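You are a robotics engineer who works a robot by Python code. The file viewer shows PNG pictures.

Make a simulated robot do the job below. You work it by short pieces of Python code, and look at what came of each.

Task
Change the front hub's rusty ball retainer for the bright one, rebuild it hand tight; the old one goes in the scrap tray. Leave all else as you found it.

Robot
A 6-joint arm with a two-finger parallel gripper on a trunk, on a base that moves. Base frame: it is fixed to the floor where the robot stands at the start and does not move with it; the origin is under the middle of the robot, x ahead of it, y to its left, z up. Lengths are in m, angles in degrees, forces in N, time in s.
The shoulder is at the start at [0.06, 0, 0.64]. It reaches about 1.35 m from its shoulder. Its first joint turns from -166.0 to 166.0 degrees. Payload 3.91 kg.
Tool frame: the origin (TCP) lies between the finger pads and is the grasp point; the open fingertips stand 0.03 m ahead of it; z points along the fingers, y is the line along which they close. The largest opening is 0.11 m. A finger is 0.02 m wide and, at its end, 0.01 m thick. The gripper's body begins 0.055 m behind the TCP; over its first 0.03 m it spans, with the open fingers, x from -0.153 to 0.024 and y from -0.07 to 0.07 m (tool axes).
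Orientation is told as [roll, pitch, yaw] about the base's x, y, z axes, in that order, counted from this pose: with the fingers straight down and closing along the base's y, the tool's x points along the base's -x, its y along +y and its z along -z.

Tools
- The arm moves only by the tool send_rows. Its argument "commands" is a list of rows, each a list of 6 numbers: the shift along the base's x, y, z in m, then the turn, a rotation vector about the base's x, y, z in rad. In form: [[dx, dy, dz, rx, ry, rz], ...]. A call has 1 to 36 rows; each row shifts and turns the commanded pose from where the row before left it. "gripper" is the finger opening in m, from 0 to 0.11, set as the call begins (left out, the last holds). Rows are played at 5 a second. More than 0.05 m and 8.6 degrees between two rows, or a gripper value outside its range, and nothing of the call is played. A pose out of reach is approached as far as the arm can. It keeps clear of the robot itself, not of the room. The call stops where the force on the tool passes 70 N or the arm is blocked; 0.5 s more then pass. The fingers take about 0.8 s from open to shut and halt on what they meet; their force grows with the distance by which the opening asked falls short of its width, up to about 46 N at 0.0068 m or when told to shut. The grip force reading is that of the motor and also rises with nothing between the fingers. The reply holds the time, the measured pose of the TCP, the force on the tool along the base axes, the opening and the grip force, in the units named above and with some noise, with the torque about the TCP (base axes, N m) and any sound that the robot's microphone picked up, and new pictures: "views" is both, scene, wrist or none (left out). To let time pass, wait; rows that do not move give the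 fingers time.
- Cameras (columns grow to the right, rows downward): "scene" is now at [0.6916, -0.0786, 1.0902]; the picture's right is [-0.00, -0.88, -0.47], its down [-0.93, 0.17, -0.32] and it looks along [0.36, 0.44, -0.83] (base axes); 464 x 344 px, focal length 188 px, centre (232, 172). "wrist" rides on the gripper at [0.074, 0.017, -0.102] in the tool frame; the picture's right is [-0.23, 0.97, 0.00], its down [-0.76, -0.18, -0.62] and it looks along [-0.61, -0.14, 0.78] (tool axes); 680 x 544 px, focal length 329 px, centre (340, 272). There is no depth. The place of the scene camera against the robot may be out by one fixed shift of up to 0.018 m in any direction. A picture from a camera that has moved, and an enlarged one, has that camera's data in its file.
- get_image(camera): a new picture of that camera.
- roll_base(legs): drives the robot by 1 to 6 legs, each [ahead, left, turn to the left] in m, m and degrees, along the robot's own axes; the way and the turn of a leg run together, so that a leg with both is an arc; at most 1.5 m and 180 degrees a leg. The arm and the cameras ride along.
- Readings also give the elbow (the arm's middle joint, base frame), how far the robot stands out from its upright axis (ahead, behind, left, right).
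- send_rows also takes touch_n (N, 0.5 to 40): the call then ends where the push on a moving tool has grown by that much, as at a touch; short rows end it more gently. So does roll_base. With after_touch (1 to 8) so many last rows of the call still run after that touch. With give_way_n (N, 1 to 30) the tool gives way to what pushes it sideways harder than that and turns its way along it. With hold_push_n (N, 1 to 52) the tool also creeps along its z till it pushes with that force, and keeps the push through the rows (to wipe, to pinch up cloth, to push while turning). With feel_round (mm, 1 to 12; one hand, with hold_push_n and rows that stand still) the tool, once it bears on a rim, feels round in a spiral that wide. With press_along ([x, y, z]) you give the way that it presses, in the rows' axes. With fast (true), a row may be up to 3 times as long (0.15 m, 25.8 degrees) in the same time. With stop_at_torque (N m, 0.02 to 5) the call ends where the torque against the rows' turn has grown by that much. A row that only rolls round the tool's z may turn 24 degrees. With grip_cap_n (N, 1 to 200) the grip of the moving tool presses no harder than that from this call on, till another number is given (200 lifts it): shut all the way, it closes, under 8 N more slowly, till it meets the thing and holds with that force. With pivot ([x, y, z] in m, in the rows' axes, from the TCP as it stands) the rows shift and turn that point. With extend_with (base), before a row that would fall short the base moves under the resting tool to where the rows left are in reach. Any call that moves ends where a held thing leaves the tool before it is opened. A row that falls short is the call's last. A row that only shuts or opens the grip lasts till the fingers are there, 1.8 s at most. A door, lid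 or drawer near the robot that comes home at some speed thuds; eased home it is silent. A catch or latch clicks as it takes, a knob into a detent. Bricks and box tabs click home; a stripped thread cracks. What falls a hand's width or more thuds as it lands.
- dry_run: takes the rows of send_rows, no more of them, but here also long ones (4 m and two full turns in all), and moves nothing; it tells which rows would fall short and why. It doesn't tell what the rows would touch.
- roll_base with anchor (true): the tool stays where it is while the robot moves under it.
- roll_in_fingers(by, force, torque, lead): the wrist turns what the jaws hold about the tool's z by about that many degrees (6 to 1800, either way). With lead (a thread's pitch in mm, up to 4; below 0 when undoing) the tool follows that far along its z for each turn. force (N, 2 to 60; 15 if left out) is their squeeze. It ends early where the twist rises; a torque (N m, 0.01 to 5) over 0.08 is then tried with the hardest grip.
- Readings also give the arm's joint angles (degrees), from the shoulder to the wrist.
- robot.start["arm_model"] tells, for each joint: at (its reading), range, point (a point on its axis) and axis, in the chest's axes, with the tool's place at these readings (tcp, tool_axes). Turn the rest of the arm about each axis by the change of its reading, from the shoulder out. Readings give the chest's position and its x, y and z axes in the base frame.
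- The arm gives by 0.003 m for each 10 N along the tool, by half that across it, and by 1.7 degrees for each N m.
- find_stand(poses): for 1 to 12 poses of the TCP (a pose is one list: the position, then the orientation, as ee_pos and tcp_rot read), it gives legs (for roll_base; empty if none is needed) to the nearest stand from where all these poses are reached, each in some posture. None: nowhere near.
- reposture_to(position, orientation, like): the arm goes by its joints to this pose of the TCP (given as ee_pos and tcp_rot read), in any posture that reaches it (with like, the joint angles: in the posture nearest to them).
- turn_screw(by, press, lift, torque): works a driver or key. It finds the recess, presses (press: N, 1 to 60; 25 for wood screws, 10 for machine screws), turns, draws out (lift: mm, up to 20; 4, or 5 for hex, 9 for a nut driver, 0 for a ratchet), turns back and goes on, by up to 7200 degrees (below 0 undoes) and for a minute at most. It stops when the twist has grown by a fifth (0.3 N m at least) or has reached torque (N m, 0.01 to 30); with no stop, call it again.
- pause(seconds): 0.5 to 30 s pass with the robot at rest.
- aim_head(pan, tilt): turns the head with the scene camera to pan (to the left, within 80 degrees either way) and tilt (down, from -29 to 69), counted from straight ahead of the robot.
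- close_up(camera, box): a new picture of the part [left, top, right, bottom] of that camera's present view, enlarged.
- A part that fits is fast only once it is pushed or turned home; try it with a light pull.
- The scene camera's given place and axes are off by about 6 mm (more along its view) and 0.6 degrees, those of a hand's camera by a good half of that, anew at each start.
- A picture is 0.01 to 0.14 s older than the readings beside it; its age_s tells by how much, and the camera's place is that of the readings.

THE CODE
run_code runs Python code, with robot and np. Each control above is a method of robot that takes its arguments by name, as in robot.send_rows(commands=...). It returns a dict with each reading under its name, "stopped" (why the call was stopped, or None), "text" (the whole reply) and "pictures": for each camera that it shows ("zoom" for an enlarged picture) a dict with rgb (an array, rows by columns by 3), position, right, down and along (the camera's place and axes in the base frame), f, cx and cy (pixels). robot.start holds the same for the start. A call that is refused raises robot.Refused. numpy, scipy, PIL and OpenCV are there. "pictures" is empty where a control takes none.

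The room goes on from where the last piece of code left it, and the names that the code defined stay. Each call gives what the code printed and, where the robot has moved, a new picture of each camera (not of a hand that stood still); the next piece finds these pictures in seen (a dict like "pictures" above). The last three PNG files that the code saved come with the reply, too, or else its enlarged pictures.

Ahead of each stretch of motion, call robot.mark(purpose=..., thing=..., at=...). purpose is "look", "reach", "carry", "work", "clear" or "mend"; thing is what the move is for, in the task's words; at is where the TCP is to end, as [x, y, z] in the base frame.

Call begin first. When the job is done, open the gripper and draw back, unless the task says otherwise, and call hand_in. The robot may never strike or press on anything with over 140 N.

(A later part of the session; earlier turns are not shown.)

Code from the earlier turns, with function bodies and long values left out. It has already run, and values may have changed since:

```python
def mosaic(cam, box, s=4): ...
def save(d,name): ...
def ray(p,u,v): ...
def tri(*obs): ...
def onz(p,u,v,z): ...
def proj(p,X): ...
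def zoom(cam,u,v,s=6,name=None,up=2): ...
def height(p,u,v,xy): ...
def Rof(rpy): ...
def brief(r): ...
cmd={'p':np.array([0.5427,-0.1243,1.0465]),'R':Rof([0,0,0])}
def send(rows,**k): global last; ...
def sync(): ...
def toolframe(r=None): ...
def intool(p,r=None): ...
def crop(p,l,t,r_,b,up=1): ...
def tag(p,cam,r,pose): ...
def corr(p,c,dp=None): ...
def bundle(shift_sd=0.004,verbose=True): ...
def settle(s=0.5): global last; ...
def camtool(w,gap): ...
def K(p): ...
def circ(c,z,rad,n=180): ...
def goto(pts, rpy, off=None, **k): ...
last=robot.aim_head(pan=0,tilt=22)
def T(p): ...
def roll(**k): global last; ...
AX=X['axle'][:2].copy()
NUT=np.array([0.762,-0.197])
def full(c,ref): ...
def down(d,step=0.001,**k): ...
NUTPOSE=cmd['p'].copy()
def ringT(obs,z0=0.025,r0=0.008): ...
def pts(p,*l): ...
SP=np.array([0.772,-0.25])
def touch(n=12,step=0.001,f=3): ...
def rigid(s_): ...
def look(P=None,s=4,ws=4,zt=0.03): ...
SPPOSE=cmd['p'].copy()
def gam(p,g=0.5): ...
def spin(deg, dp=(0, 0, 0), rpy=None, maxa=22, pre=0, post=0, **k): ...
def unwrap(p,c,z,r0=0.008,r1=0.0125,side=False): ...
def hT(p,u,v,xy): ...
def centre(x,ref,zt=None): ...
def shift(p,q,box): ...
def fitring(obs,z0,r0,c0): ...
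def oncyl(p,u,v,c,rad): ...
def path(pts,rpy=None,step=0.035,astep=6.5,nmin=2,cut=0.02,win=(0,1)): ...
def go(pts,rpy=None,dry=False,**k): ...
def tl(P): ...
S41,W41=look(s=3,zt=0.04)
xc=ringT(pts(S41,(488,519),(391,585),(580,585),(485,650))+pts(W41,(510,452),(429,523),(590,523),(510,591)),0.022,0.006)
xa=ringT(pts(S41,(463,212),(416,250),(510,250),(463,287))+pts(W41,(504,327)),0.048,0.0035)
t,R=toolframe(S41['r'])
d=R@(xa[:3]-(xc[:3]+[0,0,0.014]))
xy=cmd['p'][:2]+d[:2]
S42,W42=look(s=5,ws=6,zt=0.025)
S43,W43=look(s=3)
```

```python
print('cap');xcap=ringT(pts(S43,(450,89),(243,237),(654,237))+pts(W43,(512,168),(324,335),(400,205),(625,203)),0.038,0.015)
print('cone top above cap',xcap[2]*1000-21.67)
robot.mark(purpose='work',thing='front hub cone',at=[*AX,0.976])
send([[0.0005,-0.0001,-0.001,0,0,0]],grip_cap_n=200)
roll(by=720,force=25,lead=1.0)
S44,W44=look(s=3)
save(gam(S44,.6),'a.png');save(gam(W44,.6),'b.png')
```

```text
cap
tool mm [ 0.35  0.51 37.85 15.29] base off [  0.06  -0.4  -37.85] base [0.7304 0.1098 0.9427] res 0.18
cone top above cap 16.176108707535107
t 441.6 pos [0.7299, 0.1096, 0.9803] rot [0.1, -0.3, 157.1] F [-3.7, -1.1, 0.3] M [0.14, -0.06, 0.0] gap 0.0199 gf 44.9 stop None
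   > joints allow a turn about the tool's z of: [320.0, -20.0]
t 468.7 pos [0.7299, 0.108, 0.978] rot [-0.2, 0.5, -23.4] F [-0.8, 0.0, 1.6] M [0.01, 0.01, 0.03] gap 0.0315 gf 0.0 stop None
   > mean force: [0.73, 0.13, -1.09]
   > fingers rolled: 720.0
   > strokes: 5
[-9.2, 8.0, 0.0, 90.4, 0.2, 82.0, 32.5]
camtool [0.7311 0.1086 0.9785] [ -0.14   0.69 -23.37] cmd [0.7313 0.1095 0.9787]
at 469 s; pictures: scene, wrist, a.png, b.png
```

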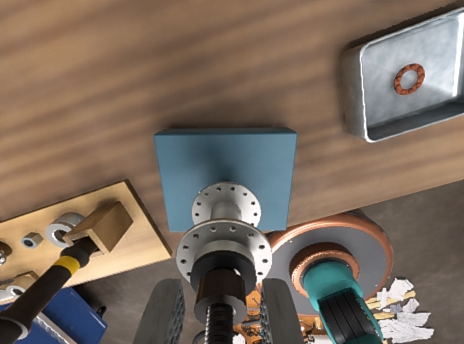

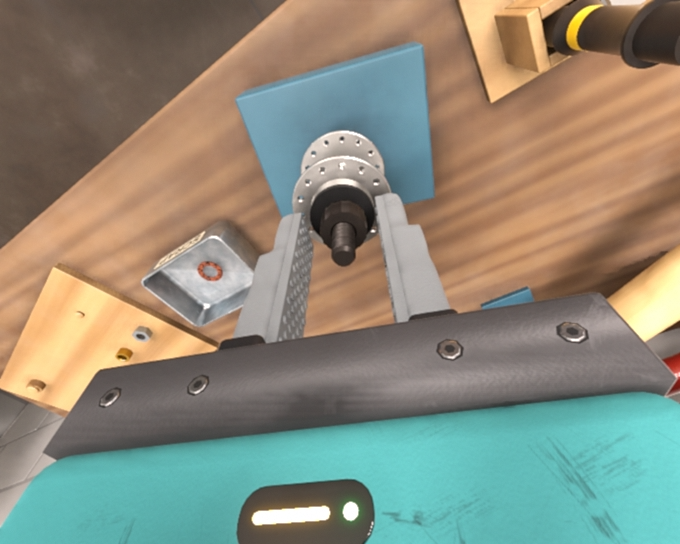

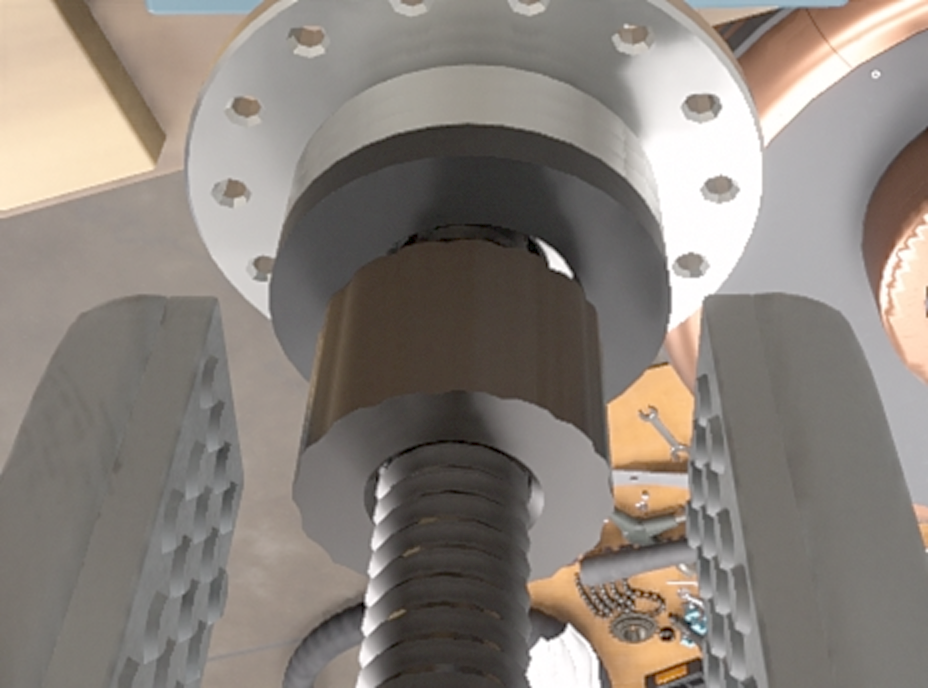

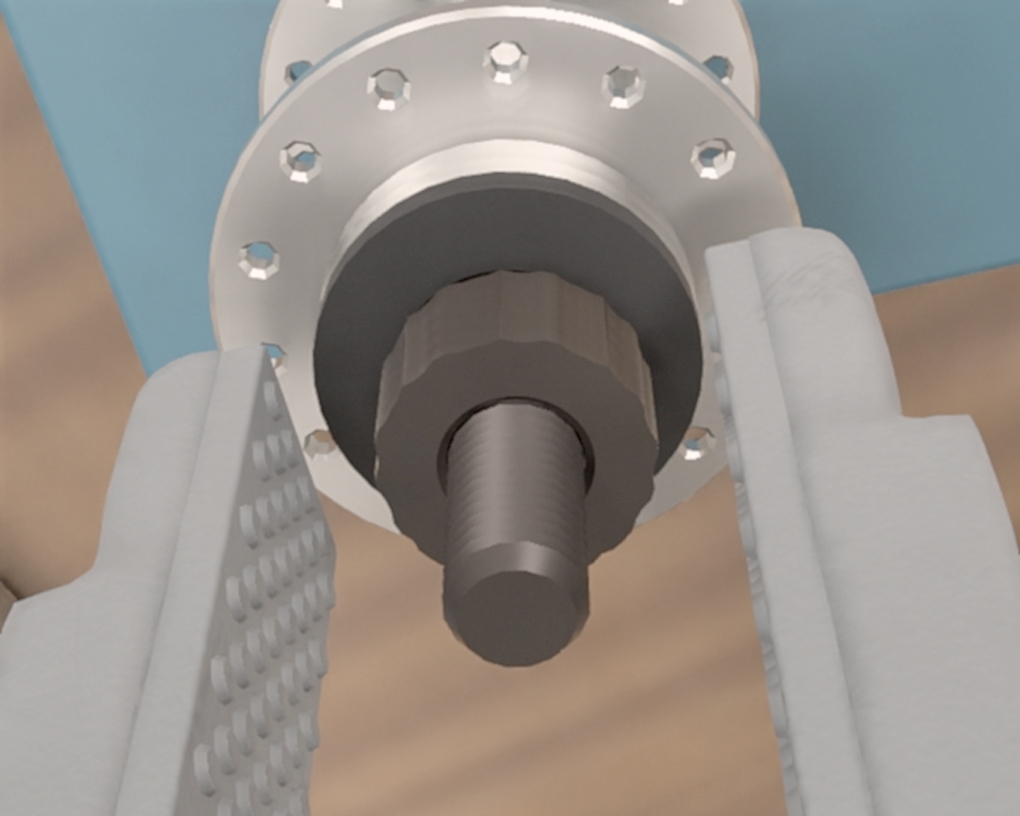

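```python
print('cone top');x=ringT(pts(S44,(460,391),(294,490),(613,490),(362,582),(545,576))+pts(W44,(516,341),(375,460),(659,460),(440,563),(600,555)),0.023,0.01)
print('cap top');xcap=ringT(pts(S44,(472,156),(269,300),(672,300),(306,381),(612,400))+pts(W44,(508,187),(314,360),(703,360),(374,488),(658,471)),0.034,0.015)
print((xcap[2]-x[2])*1000,'seated: 11.07')
```

```text
cone top
tool mm [-0.54  0.37 22.34 10.35] base off [  0.37   0.18 -22.35] base [0.7315 0.1088 0.9561] res 0.38
cap top
tool mm [-0.31 -0.21 36.26 15.38] base off [ -0.23  -0.23 -36.26] base [0.7309 0.1084 0.9422] res 0.22
13.920183880277461 seated: 11.07
at 469 s; pictures: none, as the robot has not moved
```

```python
cmd['p']=np.array([0.7305,0.1085,0.9775]);cmd['R']=Rof([-0.15,0.55,-23.4])
go([cmd['p']+[0.0003,0.0002,-0.0003]],[0,0.05,-23.4],nmin=1)
roll(by=1260,force=35,lead=1.0,torque=0.3)
S45,W45=look(s=3)
save(gam(S45,.6),'a.png');save(gam(W45,.6),'b.png')
```

```text
t 469.3 pos [0.7315, 0.1092, 0.9763] rot [-0.2, 0.2, -23.4] F [0.8, 0.2, 0.1] M [-0.04, -0.03, 0.0] gap 0.0315 gf 0.1 stop None
   > joints allow a turn about the tool's z of: [140.0, -200.0]
t 525.6 pos [0.732, 0.1091, 0.975] rot [-0.1, 0.1, 47.7] F [0.0, 0.6, -0.1] M [0.02, -0.02, 0.01] gap 0.0313 gf 0.0 stop the twist at the wrist rose to the torque asked for
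   > mean force: [-0.27, 0.75, 0.04]
   > fingers rolled: 1126.0
   > strokes: 10
   > stopped: the twist at the wrist rose to the torque asked for
[-9.2, 7.9, 0.0, 90.9, -0.1, 81.0, -38.5]
camtool [0.7313 0.1095 0.9751] [-3.00e-02  1.90e-01  4.76e+01] cmd [0.7308 0.1087 0.9772]
at 526 s; pictures: scene, wrist, a.png, b.png
```

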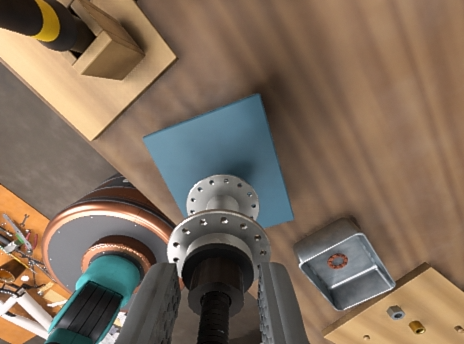

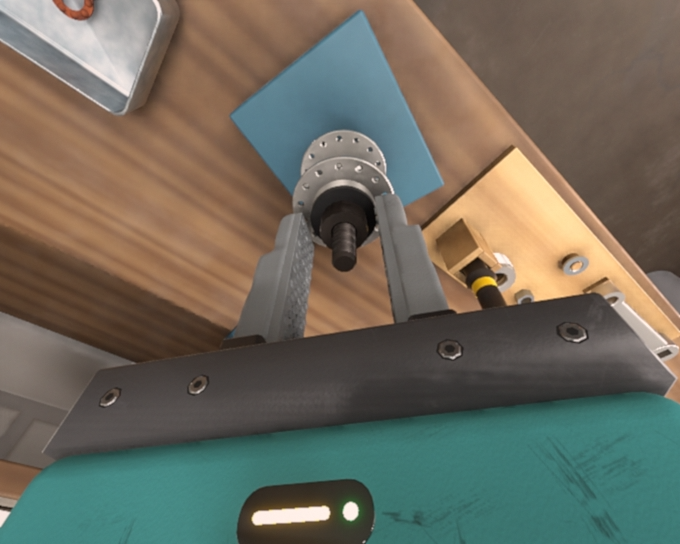

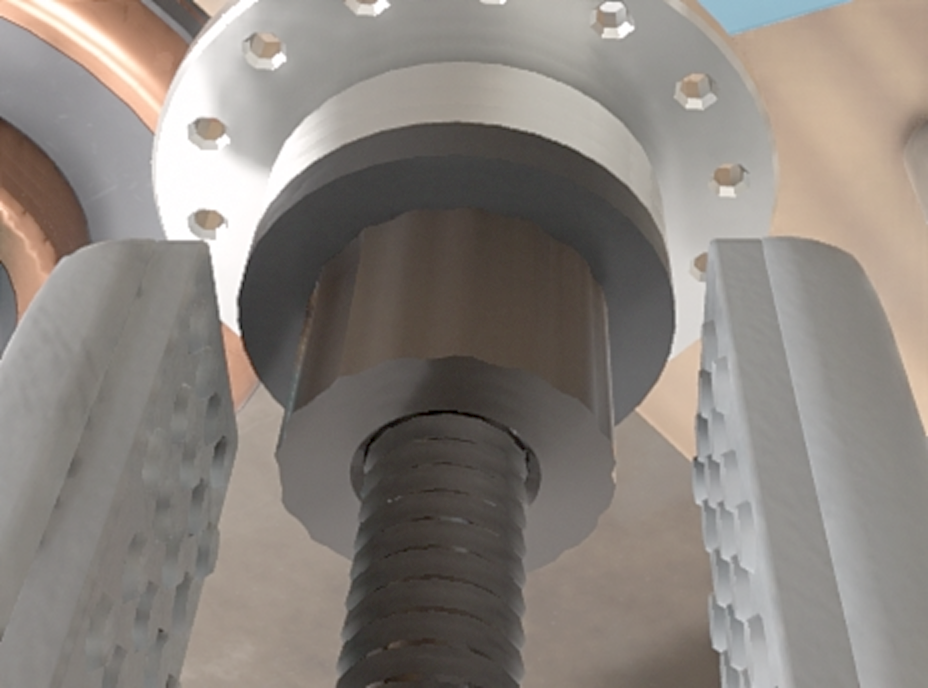

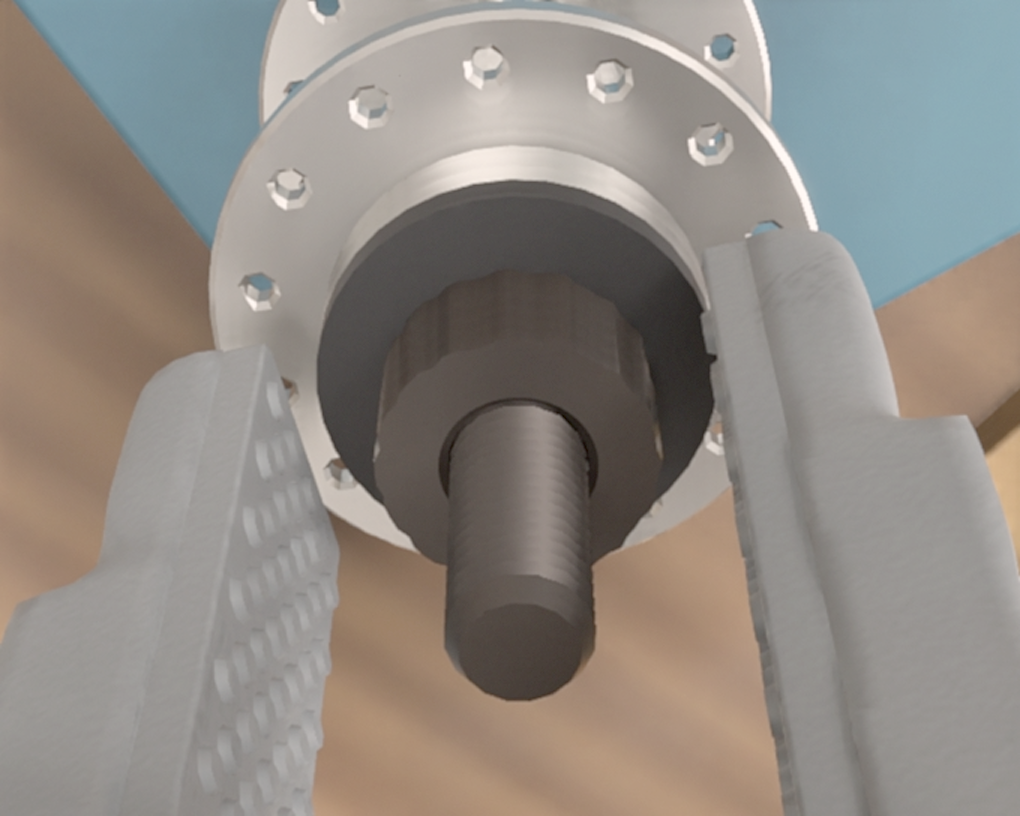

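```python
print('cone top');x=ringT(pts(S45,(450,356),(276,465),(617,470),(350,558),(530,570))+pts(W45,(518,338),(374,460),(663,460),(442,563),(598,562)),0.023,0.01)
print('cap top');xcap=ringT(pts(S45,(460,155),(238,305),(676,305),(283,406),(617,425))+pts(W45,(517,196),(317,372),(716,372),(378,503),(662,495)),0.034,0.015)
h=(xcap[2]-x[2])*1000;print(h,'seated: 11.07');assert abs(h-11.07)<0.4
cmd['p']=np.array([0.7315,0.1090,0.9745]);cmd['R']=Rof([0,0.1,47.65])
robot.mark(purpose='reach',thing='front hub spacer',at=list(SPPOSE))
xy=cmd['p'][:2].copy()
go([[*xy,1.045],[0.745,-0.02,1.03],[*SP,0.94],[*SP,0.8635]],[0.2,0,80],step=0.03,cut=0.025,gripper=0.028,win=(0.1,0.9))
S46,W46=look()
```

```text
cone top
tool mm [ 0.14  0.54 21.23 10.41] base off [ -0.54   0.2  -21.23] base [0.7308 0.1097 0.9538] res 0.25
cap top
tool mm [ 0.69  0.61 32.06 15.42] base off [ -0.98  -0.18 -32.06] base [0.7303 0.1093 0.943 ] res 0.09
10.829534404815503 seated: 11.07
t 532.1 pos [0.7702, -0.2499, 0.8627] rot [0.0, 0.0, 80.2] F [-0.1, -0.8, 0.1] M [0.0, -0.01, -0.02] gap 0.0284 gf 0.0 stop None
   > joints allow a turn about the tool's z of: [270.0, -70.0]
camtool [ 0.7702 -0.2488  0.8626] [2.000e-02 1.000e-01 8.019e+01] cmd [ 0.772  -0.25    0.8635]
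at 532 s; pictures: scene, wrist, a.png, b.png
```

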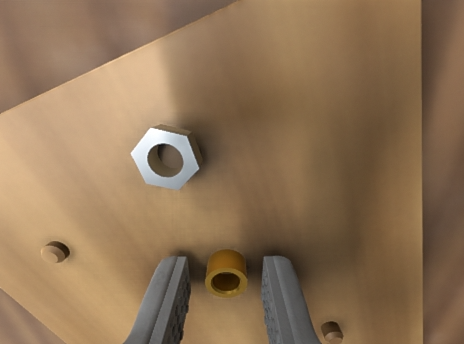

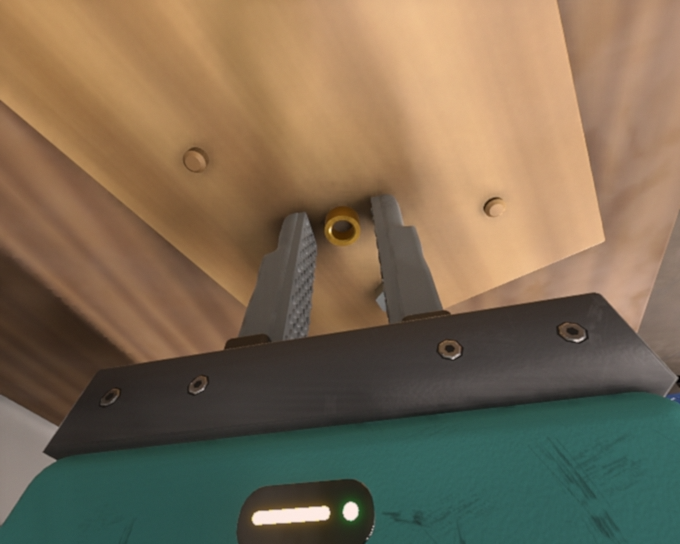

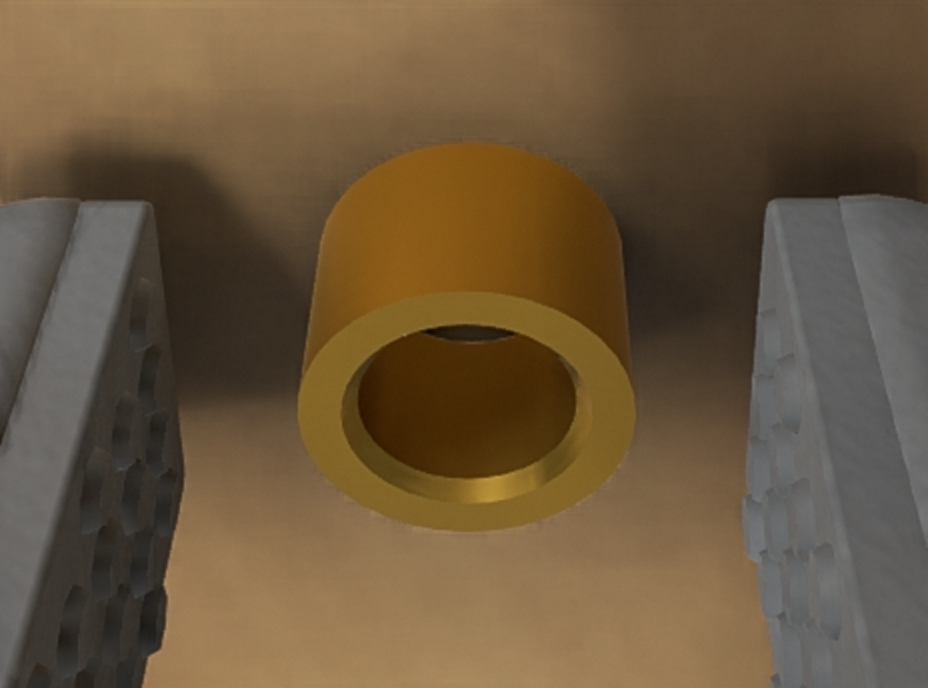

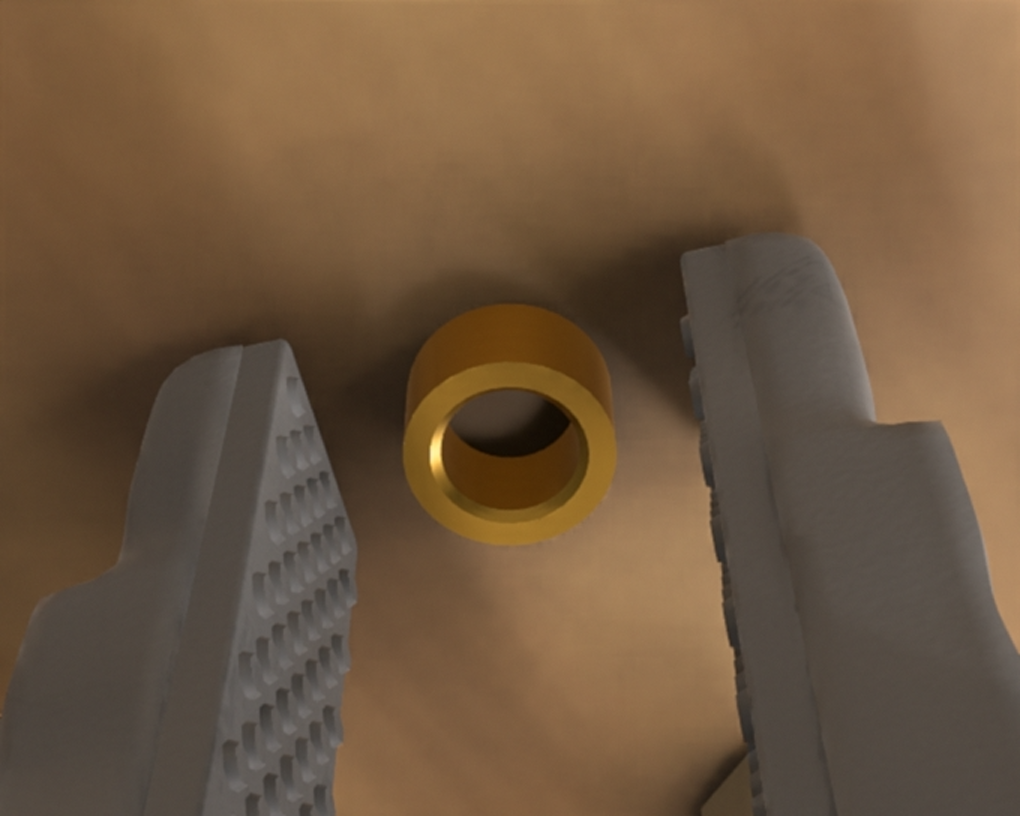

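```python
x=ringT(pts(S46,(468,291),(298,410),(636,410),(467,531))+pts(W46,(510,362),(403,454),(617,454),(510,546)))
o=centre(x,S46,0.0232);print(o);assert abs(o[2])<0.004
send([list(o)+[0,0,0]]+[[0]*6]*3,gripper=0.0,grip_cap_n=20)
assert 0.014<last['finger_gap']<0.0165
robot.mark(purpose='carry',thing='front hub spacer',at=[*AX,0.986])
xy=cmd['p'][:2].copy();AXc=np.array([0.7312,0.1090])
go([[*xy,0.94],[0.745,-0.02,1.035],[*AXc,1.042],[*AXc,1.02]],[0.2,-0.1,90],step=0.03,cut=0.025,win=(0.05,0.9))
S47,W47=look(s=3,zt=0.037)
save(gam(S47,.6),'a.png');save(gam(W47,.6),'b.png')
```

```text
tool mm [-1.3  -0.33 25.03  8.01] base off [  0.53   1.18 -25.03] base [ 0.7707 -0.2476  0.8375] res 0.04
[ 0.00054919  0.00122021 -0.00182514]
t 533.3 pos [0.7702, -0.2489, 0.8619] rot [0.2, -0.1, 80.3] F [-0.2, -0.1, -0.5] M [-0.05, 0.0, 0.0] gap 0.0152 gf 17.2 stop None
   > mean force: [0.07, 0.2, 0.08]
   > joints allow a turn about the tool's z of: [270.0, -70.0]
t 539.2 pos [0.7305, 0.1089, 1.0203] rot [-0.1, -0.2, 90.3] F [0.0, 0.1, 0.1] M [0.0, -0.05, -0.01] gap 0.0151 gf 17.4 stop None
   > joints allow a turn about the tool's z of: [250.0, -90.0]
camtool [0.7317 0.1096 1.0205] [-0.12 -0.22 90.32] cmd [0.7312 0.109  1.02  ]
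at 539 s; pictures: scene, wrist, a.png, b.png
```

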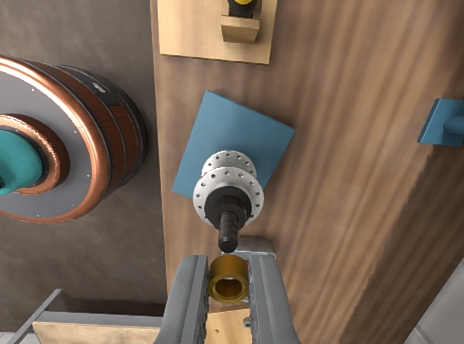

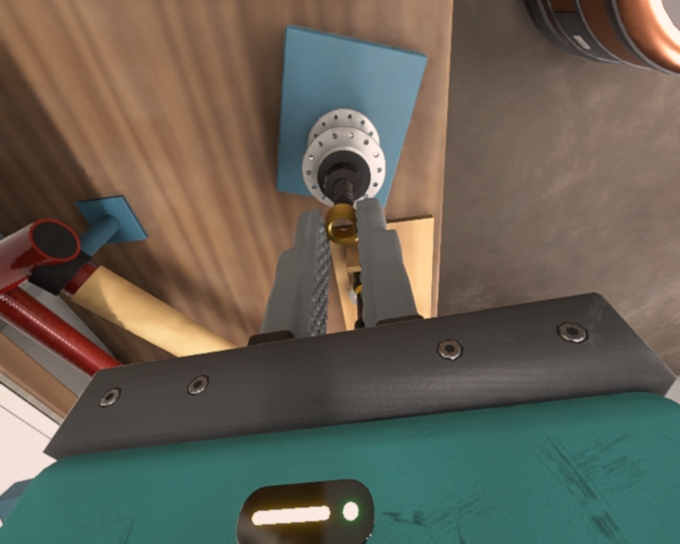

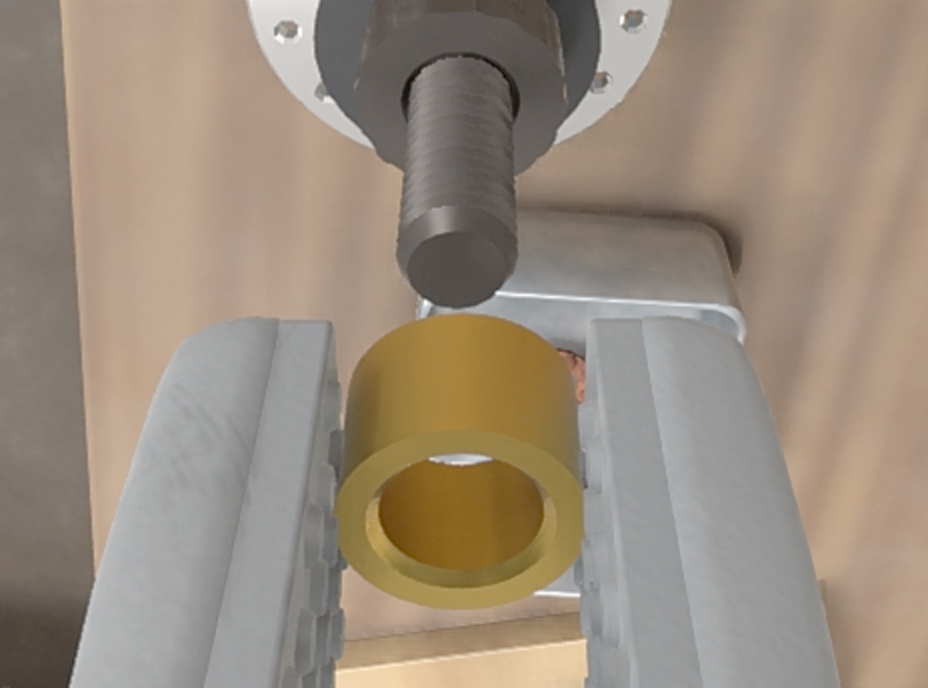

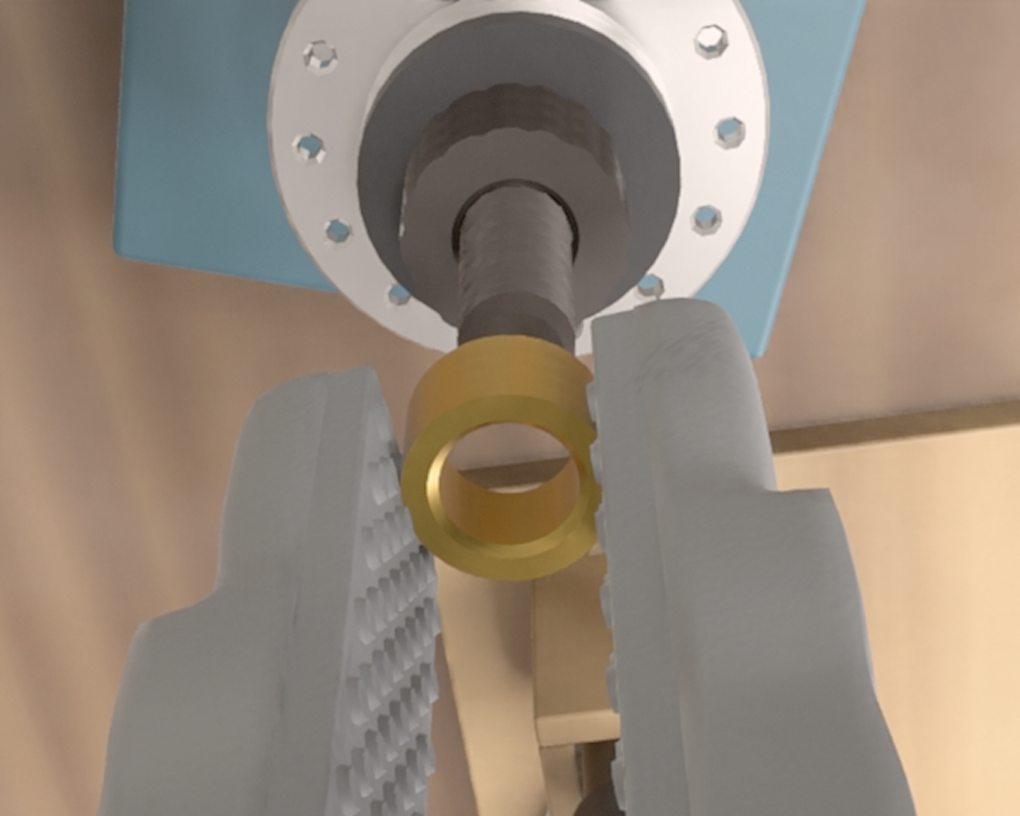

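```python
xc=ringT(pts(S47,(461,429),(335,518),(585,518),(460,610))+pts(W47,(510,395),(401,487),(510,580)))
xa=ringT(pts(S47,(457,232),(407,270),(506,270),(457,308))+pts(W47,(517,315)),0.044,0.0035)
t,R=toolframe(S47['r']);d=R@(xa[:3]-(xc[:3]+[0,0,0.009]));print(d)
assert np.abs(d[:2]).max()<0.002 and -0.016<d[2]<-0.008
xy=cmd['p'][:2]+d[:2];zseat=cmd['p'][2]+d[2]-0.0226;print(zseat)
go([[*xy,cmd['p'][2]-0.006],[*xy,zseat+0.004]],step=0.006,cut=0.003,touch_n=8)
touch(9,f=4)
S48,W48=look()
save(gam(S48,.6),'a.png');save(gam(W48,.6),'b.png')
```

```text
tool mm [ 0.56  0.04 23.57  7.93] base off [ 1.000e-02 -4.700e-01 -2.357e+01] base [0.7317 0.1091 0.997 ] res 0.19
tool mm [ 0.26  0.68 44.53  3.9 ] base off [ -0.59  -0.09 -44.53] base [0.7311 0.1095 0.976 ] res 0.04
[-0.00061699  0.00034808 -0.01196295]
0.9854370461715845
t 541.2 pos [0.7298, 0.1091, 0.9886] rot [-0.4, -0.1, 90.3] F [2.7, 1.1, 0.8] M [0.03, -0.09, 0.01] gap 0.0151 gf 17.6 stop None
   > joints allow a turn about the tool's z of: [250.0, -90.0]
t 543.2 pos [0.7301, 0.1098, 0.9861] rot [-0.3, 0.0, 90.3] F [1.0, -1.4, 0.5] M [-0.02, -0.01, -0.02] gap 0.0151 gf 17.0 stop stopped in row 7: the force on the tool changed by as much as was asked; the commanded pose now lies on the row's line, as far along as the tool got
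   > joints allow a turn about the tool's z of: [250.0, -90.0]
   > stopped in row 7: the force on the tool changed by as much as was asked; the commanded pose now lies on the row's line, as far along as the tool got
camtool [0.7301 0.1105 0.9875] [-1.500e-01 -5.000e-02  9.033e+01] cmd [0.7306 0.1093 0.9861]
at 543 s; pictures: scene, wrist, a.png, b.png
```

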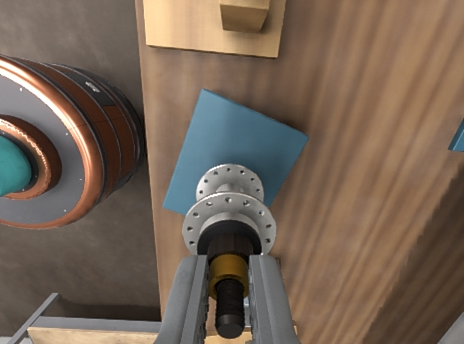

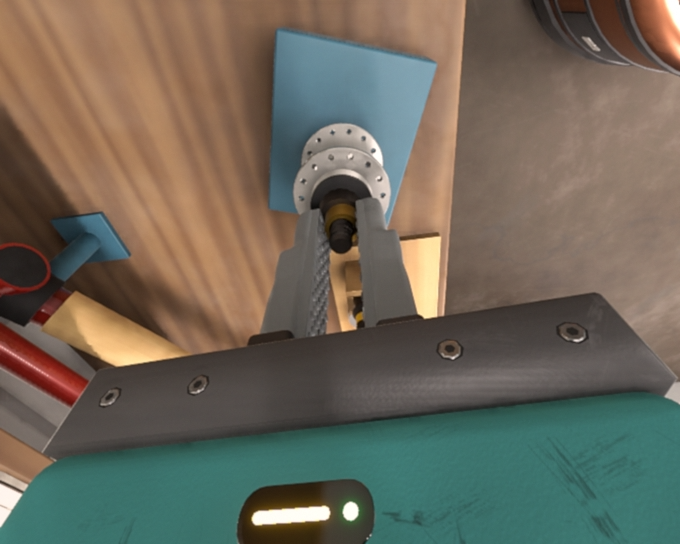

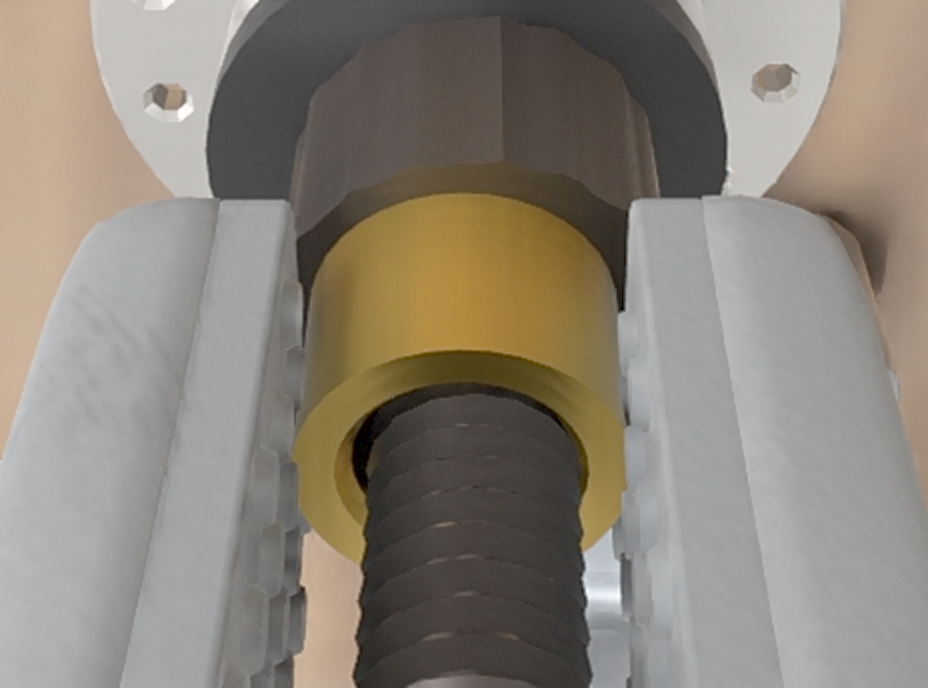

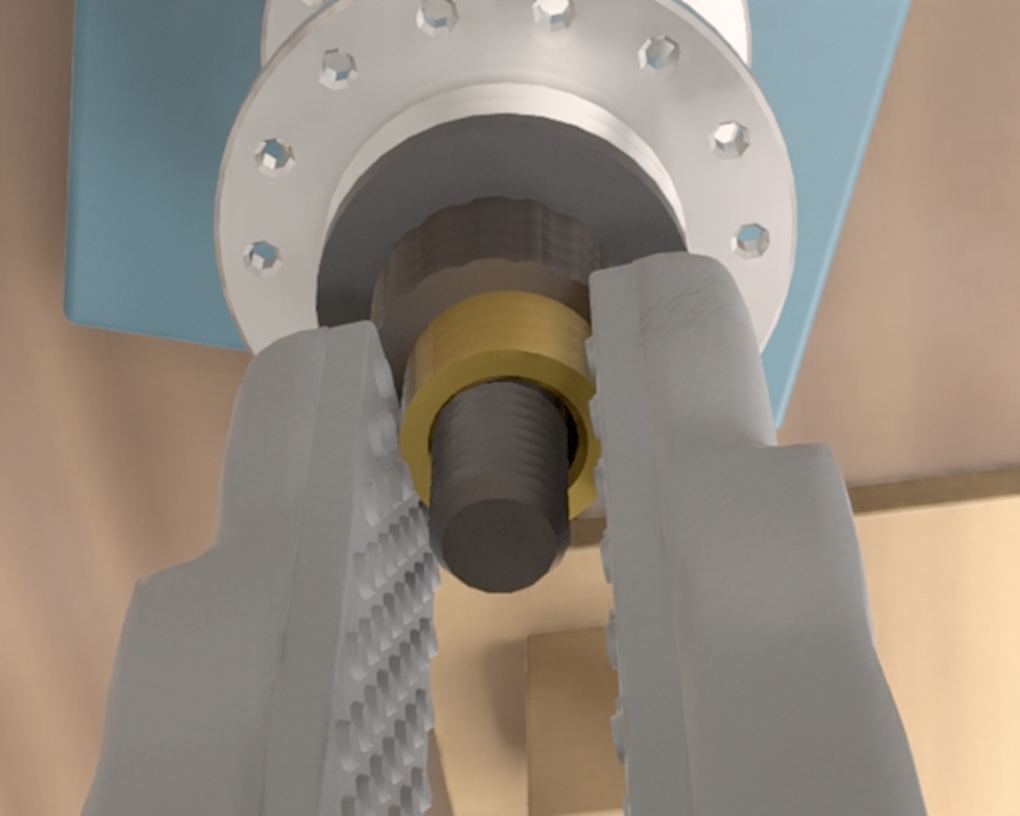

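```python
robot.mark(purpose='clear',thing='front hub spacer',at=[*AX,1.03])
send([[0]*6],gripper=0.028)
robot.mark(purpose='reach',thing='front hub locknut',at=list(NUTPOSE))
xy=cmd['p'][:2].copy();N2=NUT+[0.0005,0.0005]
go([[*xy,1.042],[0.745,-0.02,1.03],[*N2,0.94],[*N2,0.864]],[0.2,0,96.7],step=0.03,cut=0.025)
S49,W49=look()
```

```text
t 543.8 pos [0.7288, 0.1102, 0.9857] rot [-0.2, -0.2, 90.4] F [0.1, 0.4, 0.4] M [-0.03, 0.0, 0.03] gap 0.0276 gf 0.0 stop None
   > mean force: [0.14, -0.5, 0.67]
   > joints allow a turn about the tool's z of: [250.0, -90.0]
t 549.4 pos [0.7604, -0.1952, 0.8629] rot [0.3, -0.3, 96.8] F [0.7, -0.1, -0.2] M [-0.05, 0.0, -0.02] gap 0.0276 gf 0.1 stop None
   > joints allow a turn about the tool's z of: [280.0, -60.0]
camtool [ 0.7603 -0.1961  0.8646] [ 0.28 -0.19 97.  ] cmd [ 0.7625 -0.1965  0.864 ]
at 549 s; pictures: scene, wrist, a.png, b.png
```

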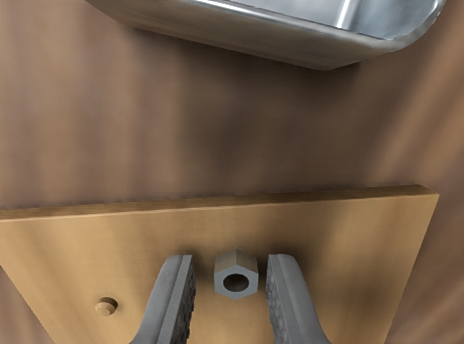

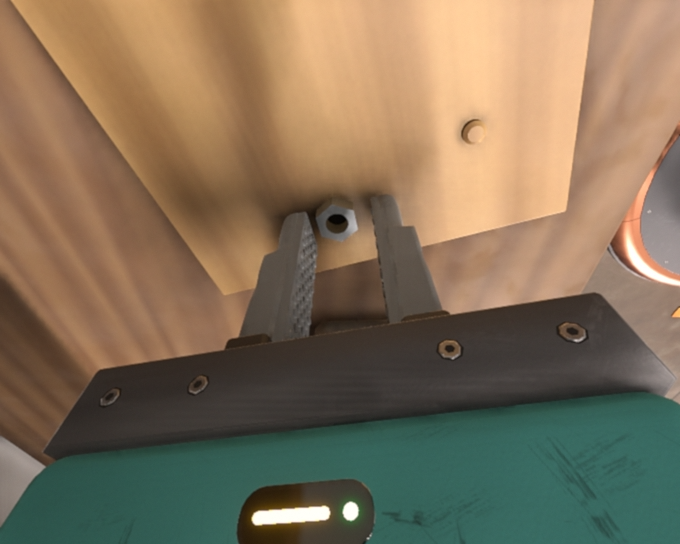

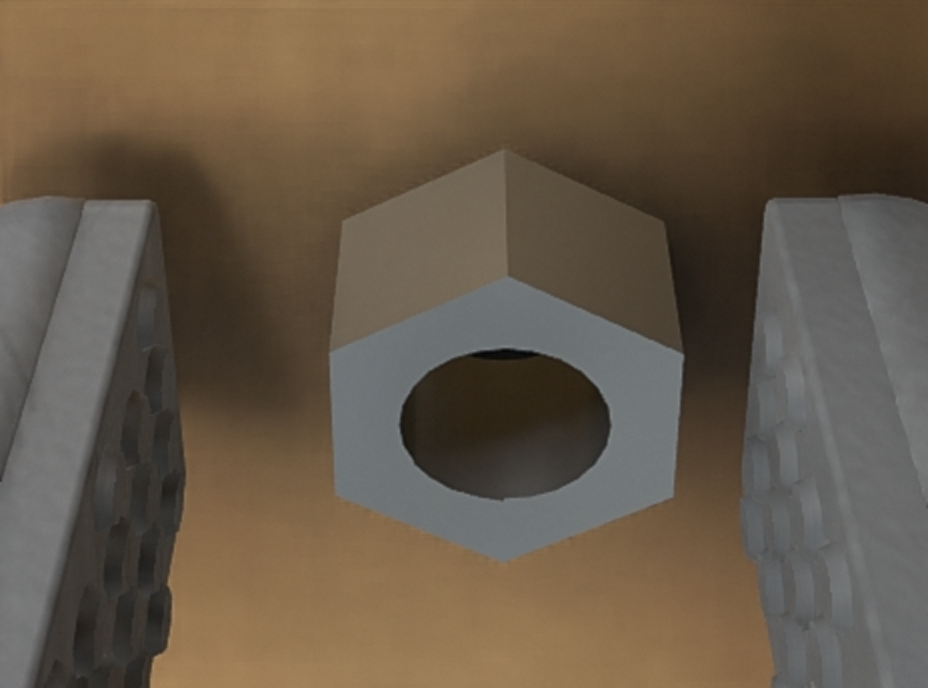

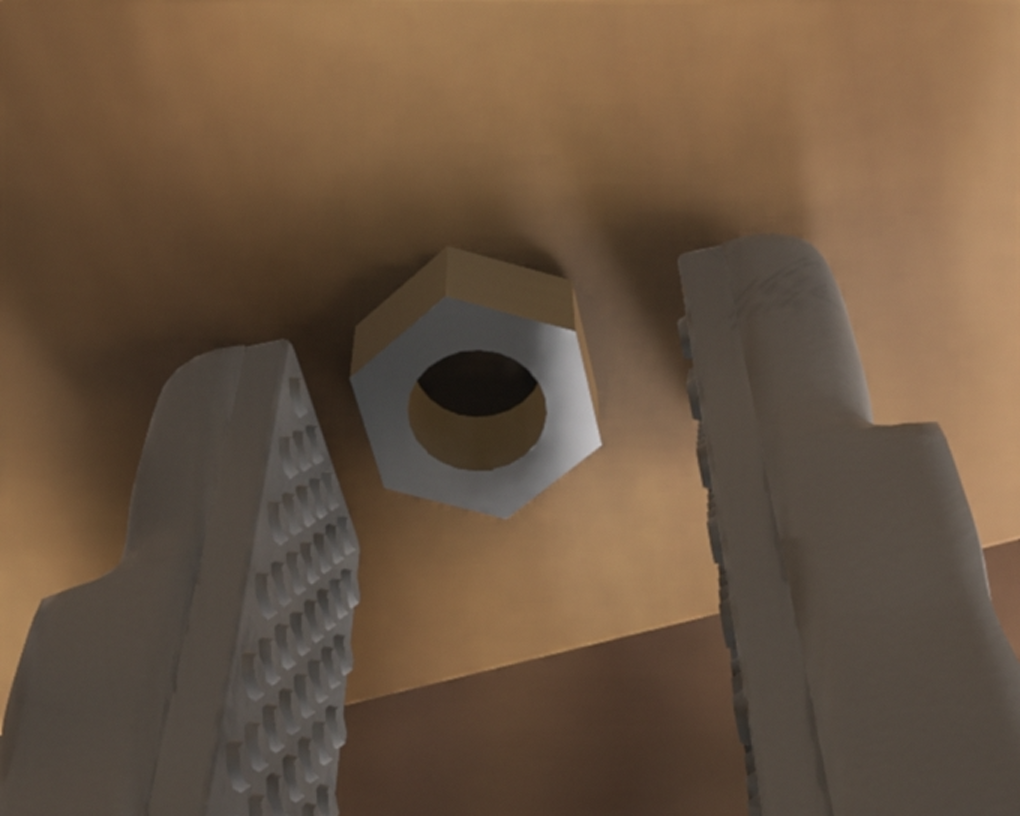

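```python
x=ringT(pts(S49,(506,348),(400,424),(611,424),(505,500))+pts(W49,(477,350),(408,411),(547,411),(478,470)),0.025,0.005)
o=centre(x,S49,0.0235);print(o);assert abs(o[2])<0.004
send([list(o)+[0,0,0]],gripper=0.024)
send([[0]*6]*2,gripper=0.0,grip_cap_n=25)
assert 0.0155<last['finger_gap']<0.017
robot.mark(purpose='carry',thing='front hub locknut',at=[*AX,0.999])
xy=cmd['p'][:2].copy()
go([[*xy,0.94],[0.745,-0.02,1.035],[*AXc,1.042],[*AXc,1.0195]],[0.3,-0.1,157],step=0.03,cut=0.025,win=(0.08,0.9))
S50,W50=look(s=3,zt=0.037)
save(gam(S50,.6),'a.png');save(gam(W50,.6),'b.png')
```

```text
tool mm [ 2.01 -2.06 27.02  5.2 ] base off [  2.15  -1.67 -27.04] base [ 0.7624 -0.1978  0.8375] res 0.05
[ 0.00228949 -0.00174842 -0.00352012]
t 550.3 pos [0.7627, -0.1978, 0.8592] rot [0.3, -0.3, 96.8] F [-0.4, 0.3, 0.1] M [-0.01, 0.01, 0.03] gap 0.0238 gf 0.1 stop None
   > joints allow a turn about the tool's z of: [280.0, -60.0]
t 551.5 pos [0.7629, -0.1973, 0.8603] rot [-0.1, -0.3, 96.9] F [-0.2, -1.0, 1.2] M [-0.03, 0.02, -0.01] gap 0.0162 gf 22.4 stop None
   > mean force: [0.02, -0.29, 0.85]
   > joints allow a turn about the tool's z of: [280.0, -60.0]
t 557.2 pos [0.7308, 0.1089, 1.0187] rot [0.4, -0.2, 157.2] F [-0.4, 0.7, 0.3] M [-0.03, 0.0, 0.04] gap 0.0162 gf 23.0 stop None
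   > joints allow a turn about the tool's z of: [320.0, -20.0]
camtool [0.7308 0.1088 1.0201] [  0.22  -0.17 157.04] cmd [0.7312 0.109  1.0195]
at 557 s; pictures: scene, wrist, a.png, b.png
```

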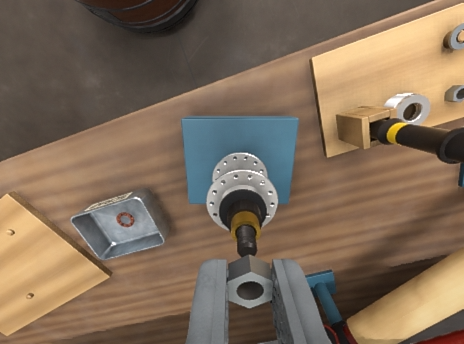

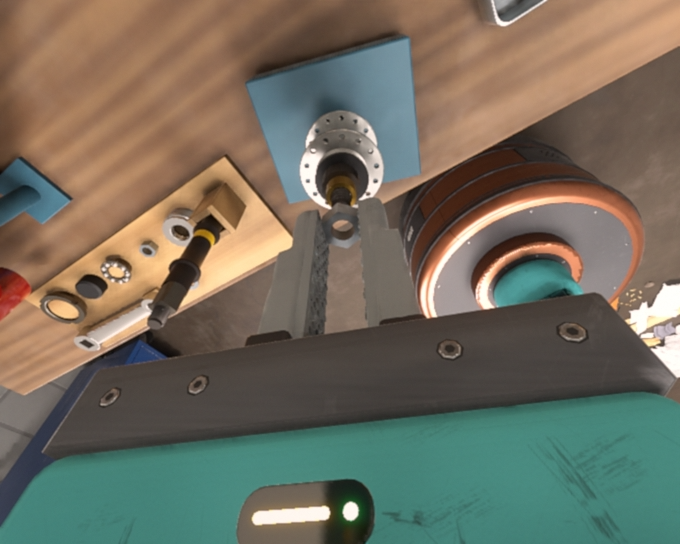

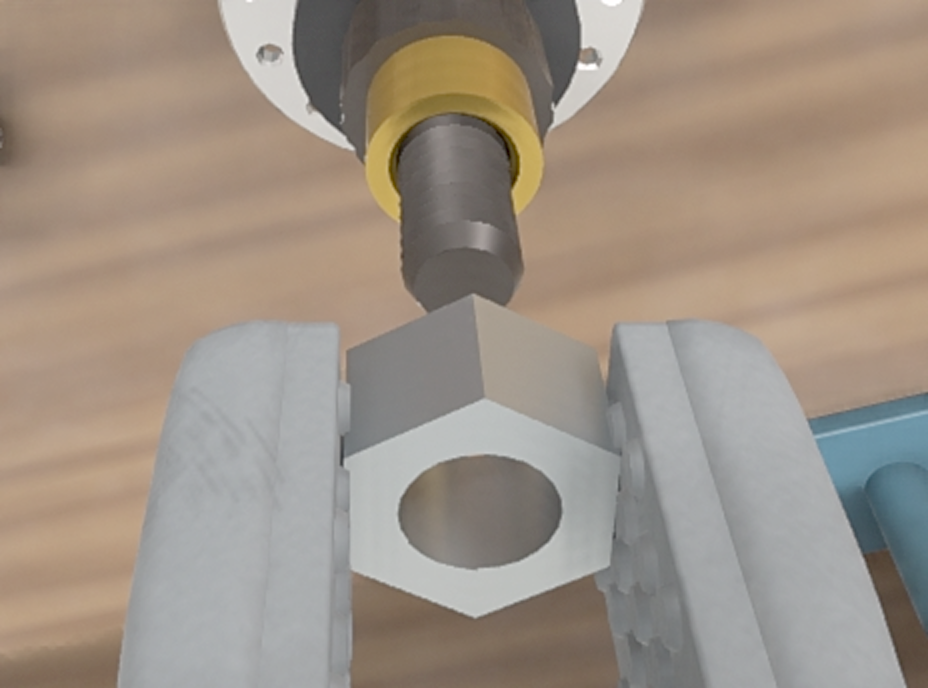

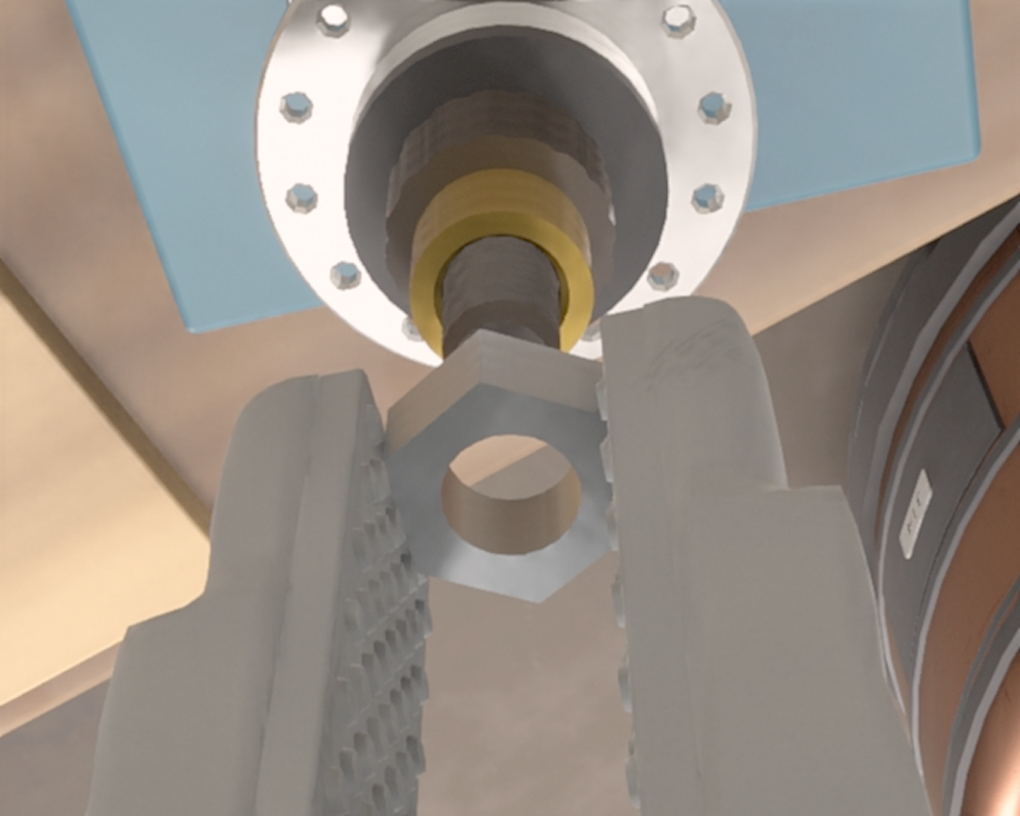

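```python
xc=ringT(pts(S50,(481,453),(398,511),(562,511),(479,569))+pts(W50,(511,434),(442,494),(581,494),(511,554)),0.023,0.005)
xs=ringT(pts(S50,(450,93),(365,165),(543,160),(399,221),(518,214))+pts(W50,(502,211),(410,298),(594,298),(441,358),(566,352)),0.056,0.008)
o,dd=ray(T(S50),465,286);za=xs[2]-0.0136;xa=o+dd*(za-o[2])/dd[2];print(xa*1000)
t,R=toolframe(S50['r']);d=R@(xa-(xc[:3]+[0,0,0.008]));print(d)
assert np.abs(d[:2]).max()<0.002 and -0.016<d[2]<-0.008
xy=cmd['p'][:2]+d[:2];ztip=cmd['p'][2]+d[2];print(ztip)
go([[*xy,cmd['p'][2]-0.005],[*xy,ztip+0.001]],step=0.005,cut=0.002)
touch(12,step=0.0012,f=5)
S51,W51=look()
save(gam(S51,.6),'a.png');save(gam(W51,.6),'b.png')
```

```text
tool mm [-0.09  0.03 23.91  5.19] base off [ -0.19  -0.06 -23.91] base [0.7306 0.1088 0.9961] res 0.06
tool mm [ 0.14 -0.68 56.69  7.97] base off [  0.15   0.43 -56.69] base [0.731  0.1092 0.9634] res 0.14
[ 0.52527671 -0.57874825 43.08622414]
[ 0.00075429  0.00029868 -0.01117913]
1.0083208690863055
t 558.5 pos [0.7313, 0.1079, 1.008] rot [0.4, -0.4, 157.2] F [-0.8, -0.5, -0.3] M [-0.03, 0.03, 0.02] gap 0.0162 gf 22.3 stop None
   > joints allow a turn about the tool's z of: [320.0, -20.0]
t 561.2 pos [0.7304, 0.1091, 0.9976] rot [0.3, -0.2, 157.3] F [1.4, -0.1, 1.2] M [0.03, -0.05, 0.02] gap 0.0162 gf 23.3 stop stopped in row 11: the force on the tool changed by as much as was asked; the commanded pose now lies on the row's line, as far along as the tool got
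   > joints allow a turn about the tool's z of: [320.0, -20.0]
   > stopped in row 11: the force on the tool changed by as much as was asked; the commanded pose now lies on the row's line, as far along as the tool got
camtool [0.7301 0.1094 0.9996] [ 2.7000e-01 -8.0000e-02  1.5719e+02] cmd [0.732  0.1093 0.9979]
at 561 s; pictures: scene, wrist, a.png, b.png
```

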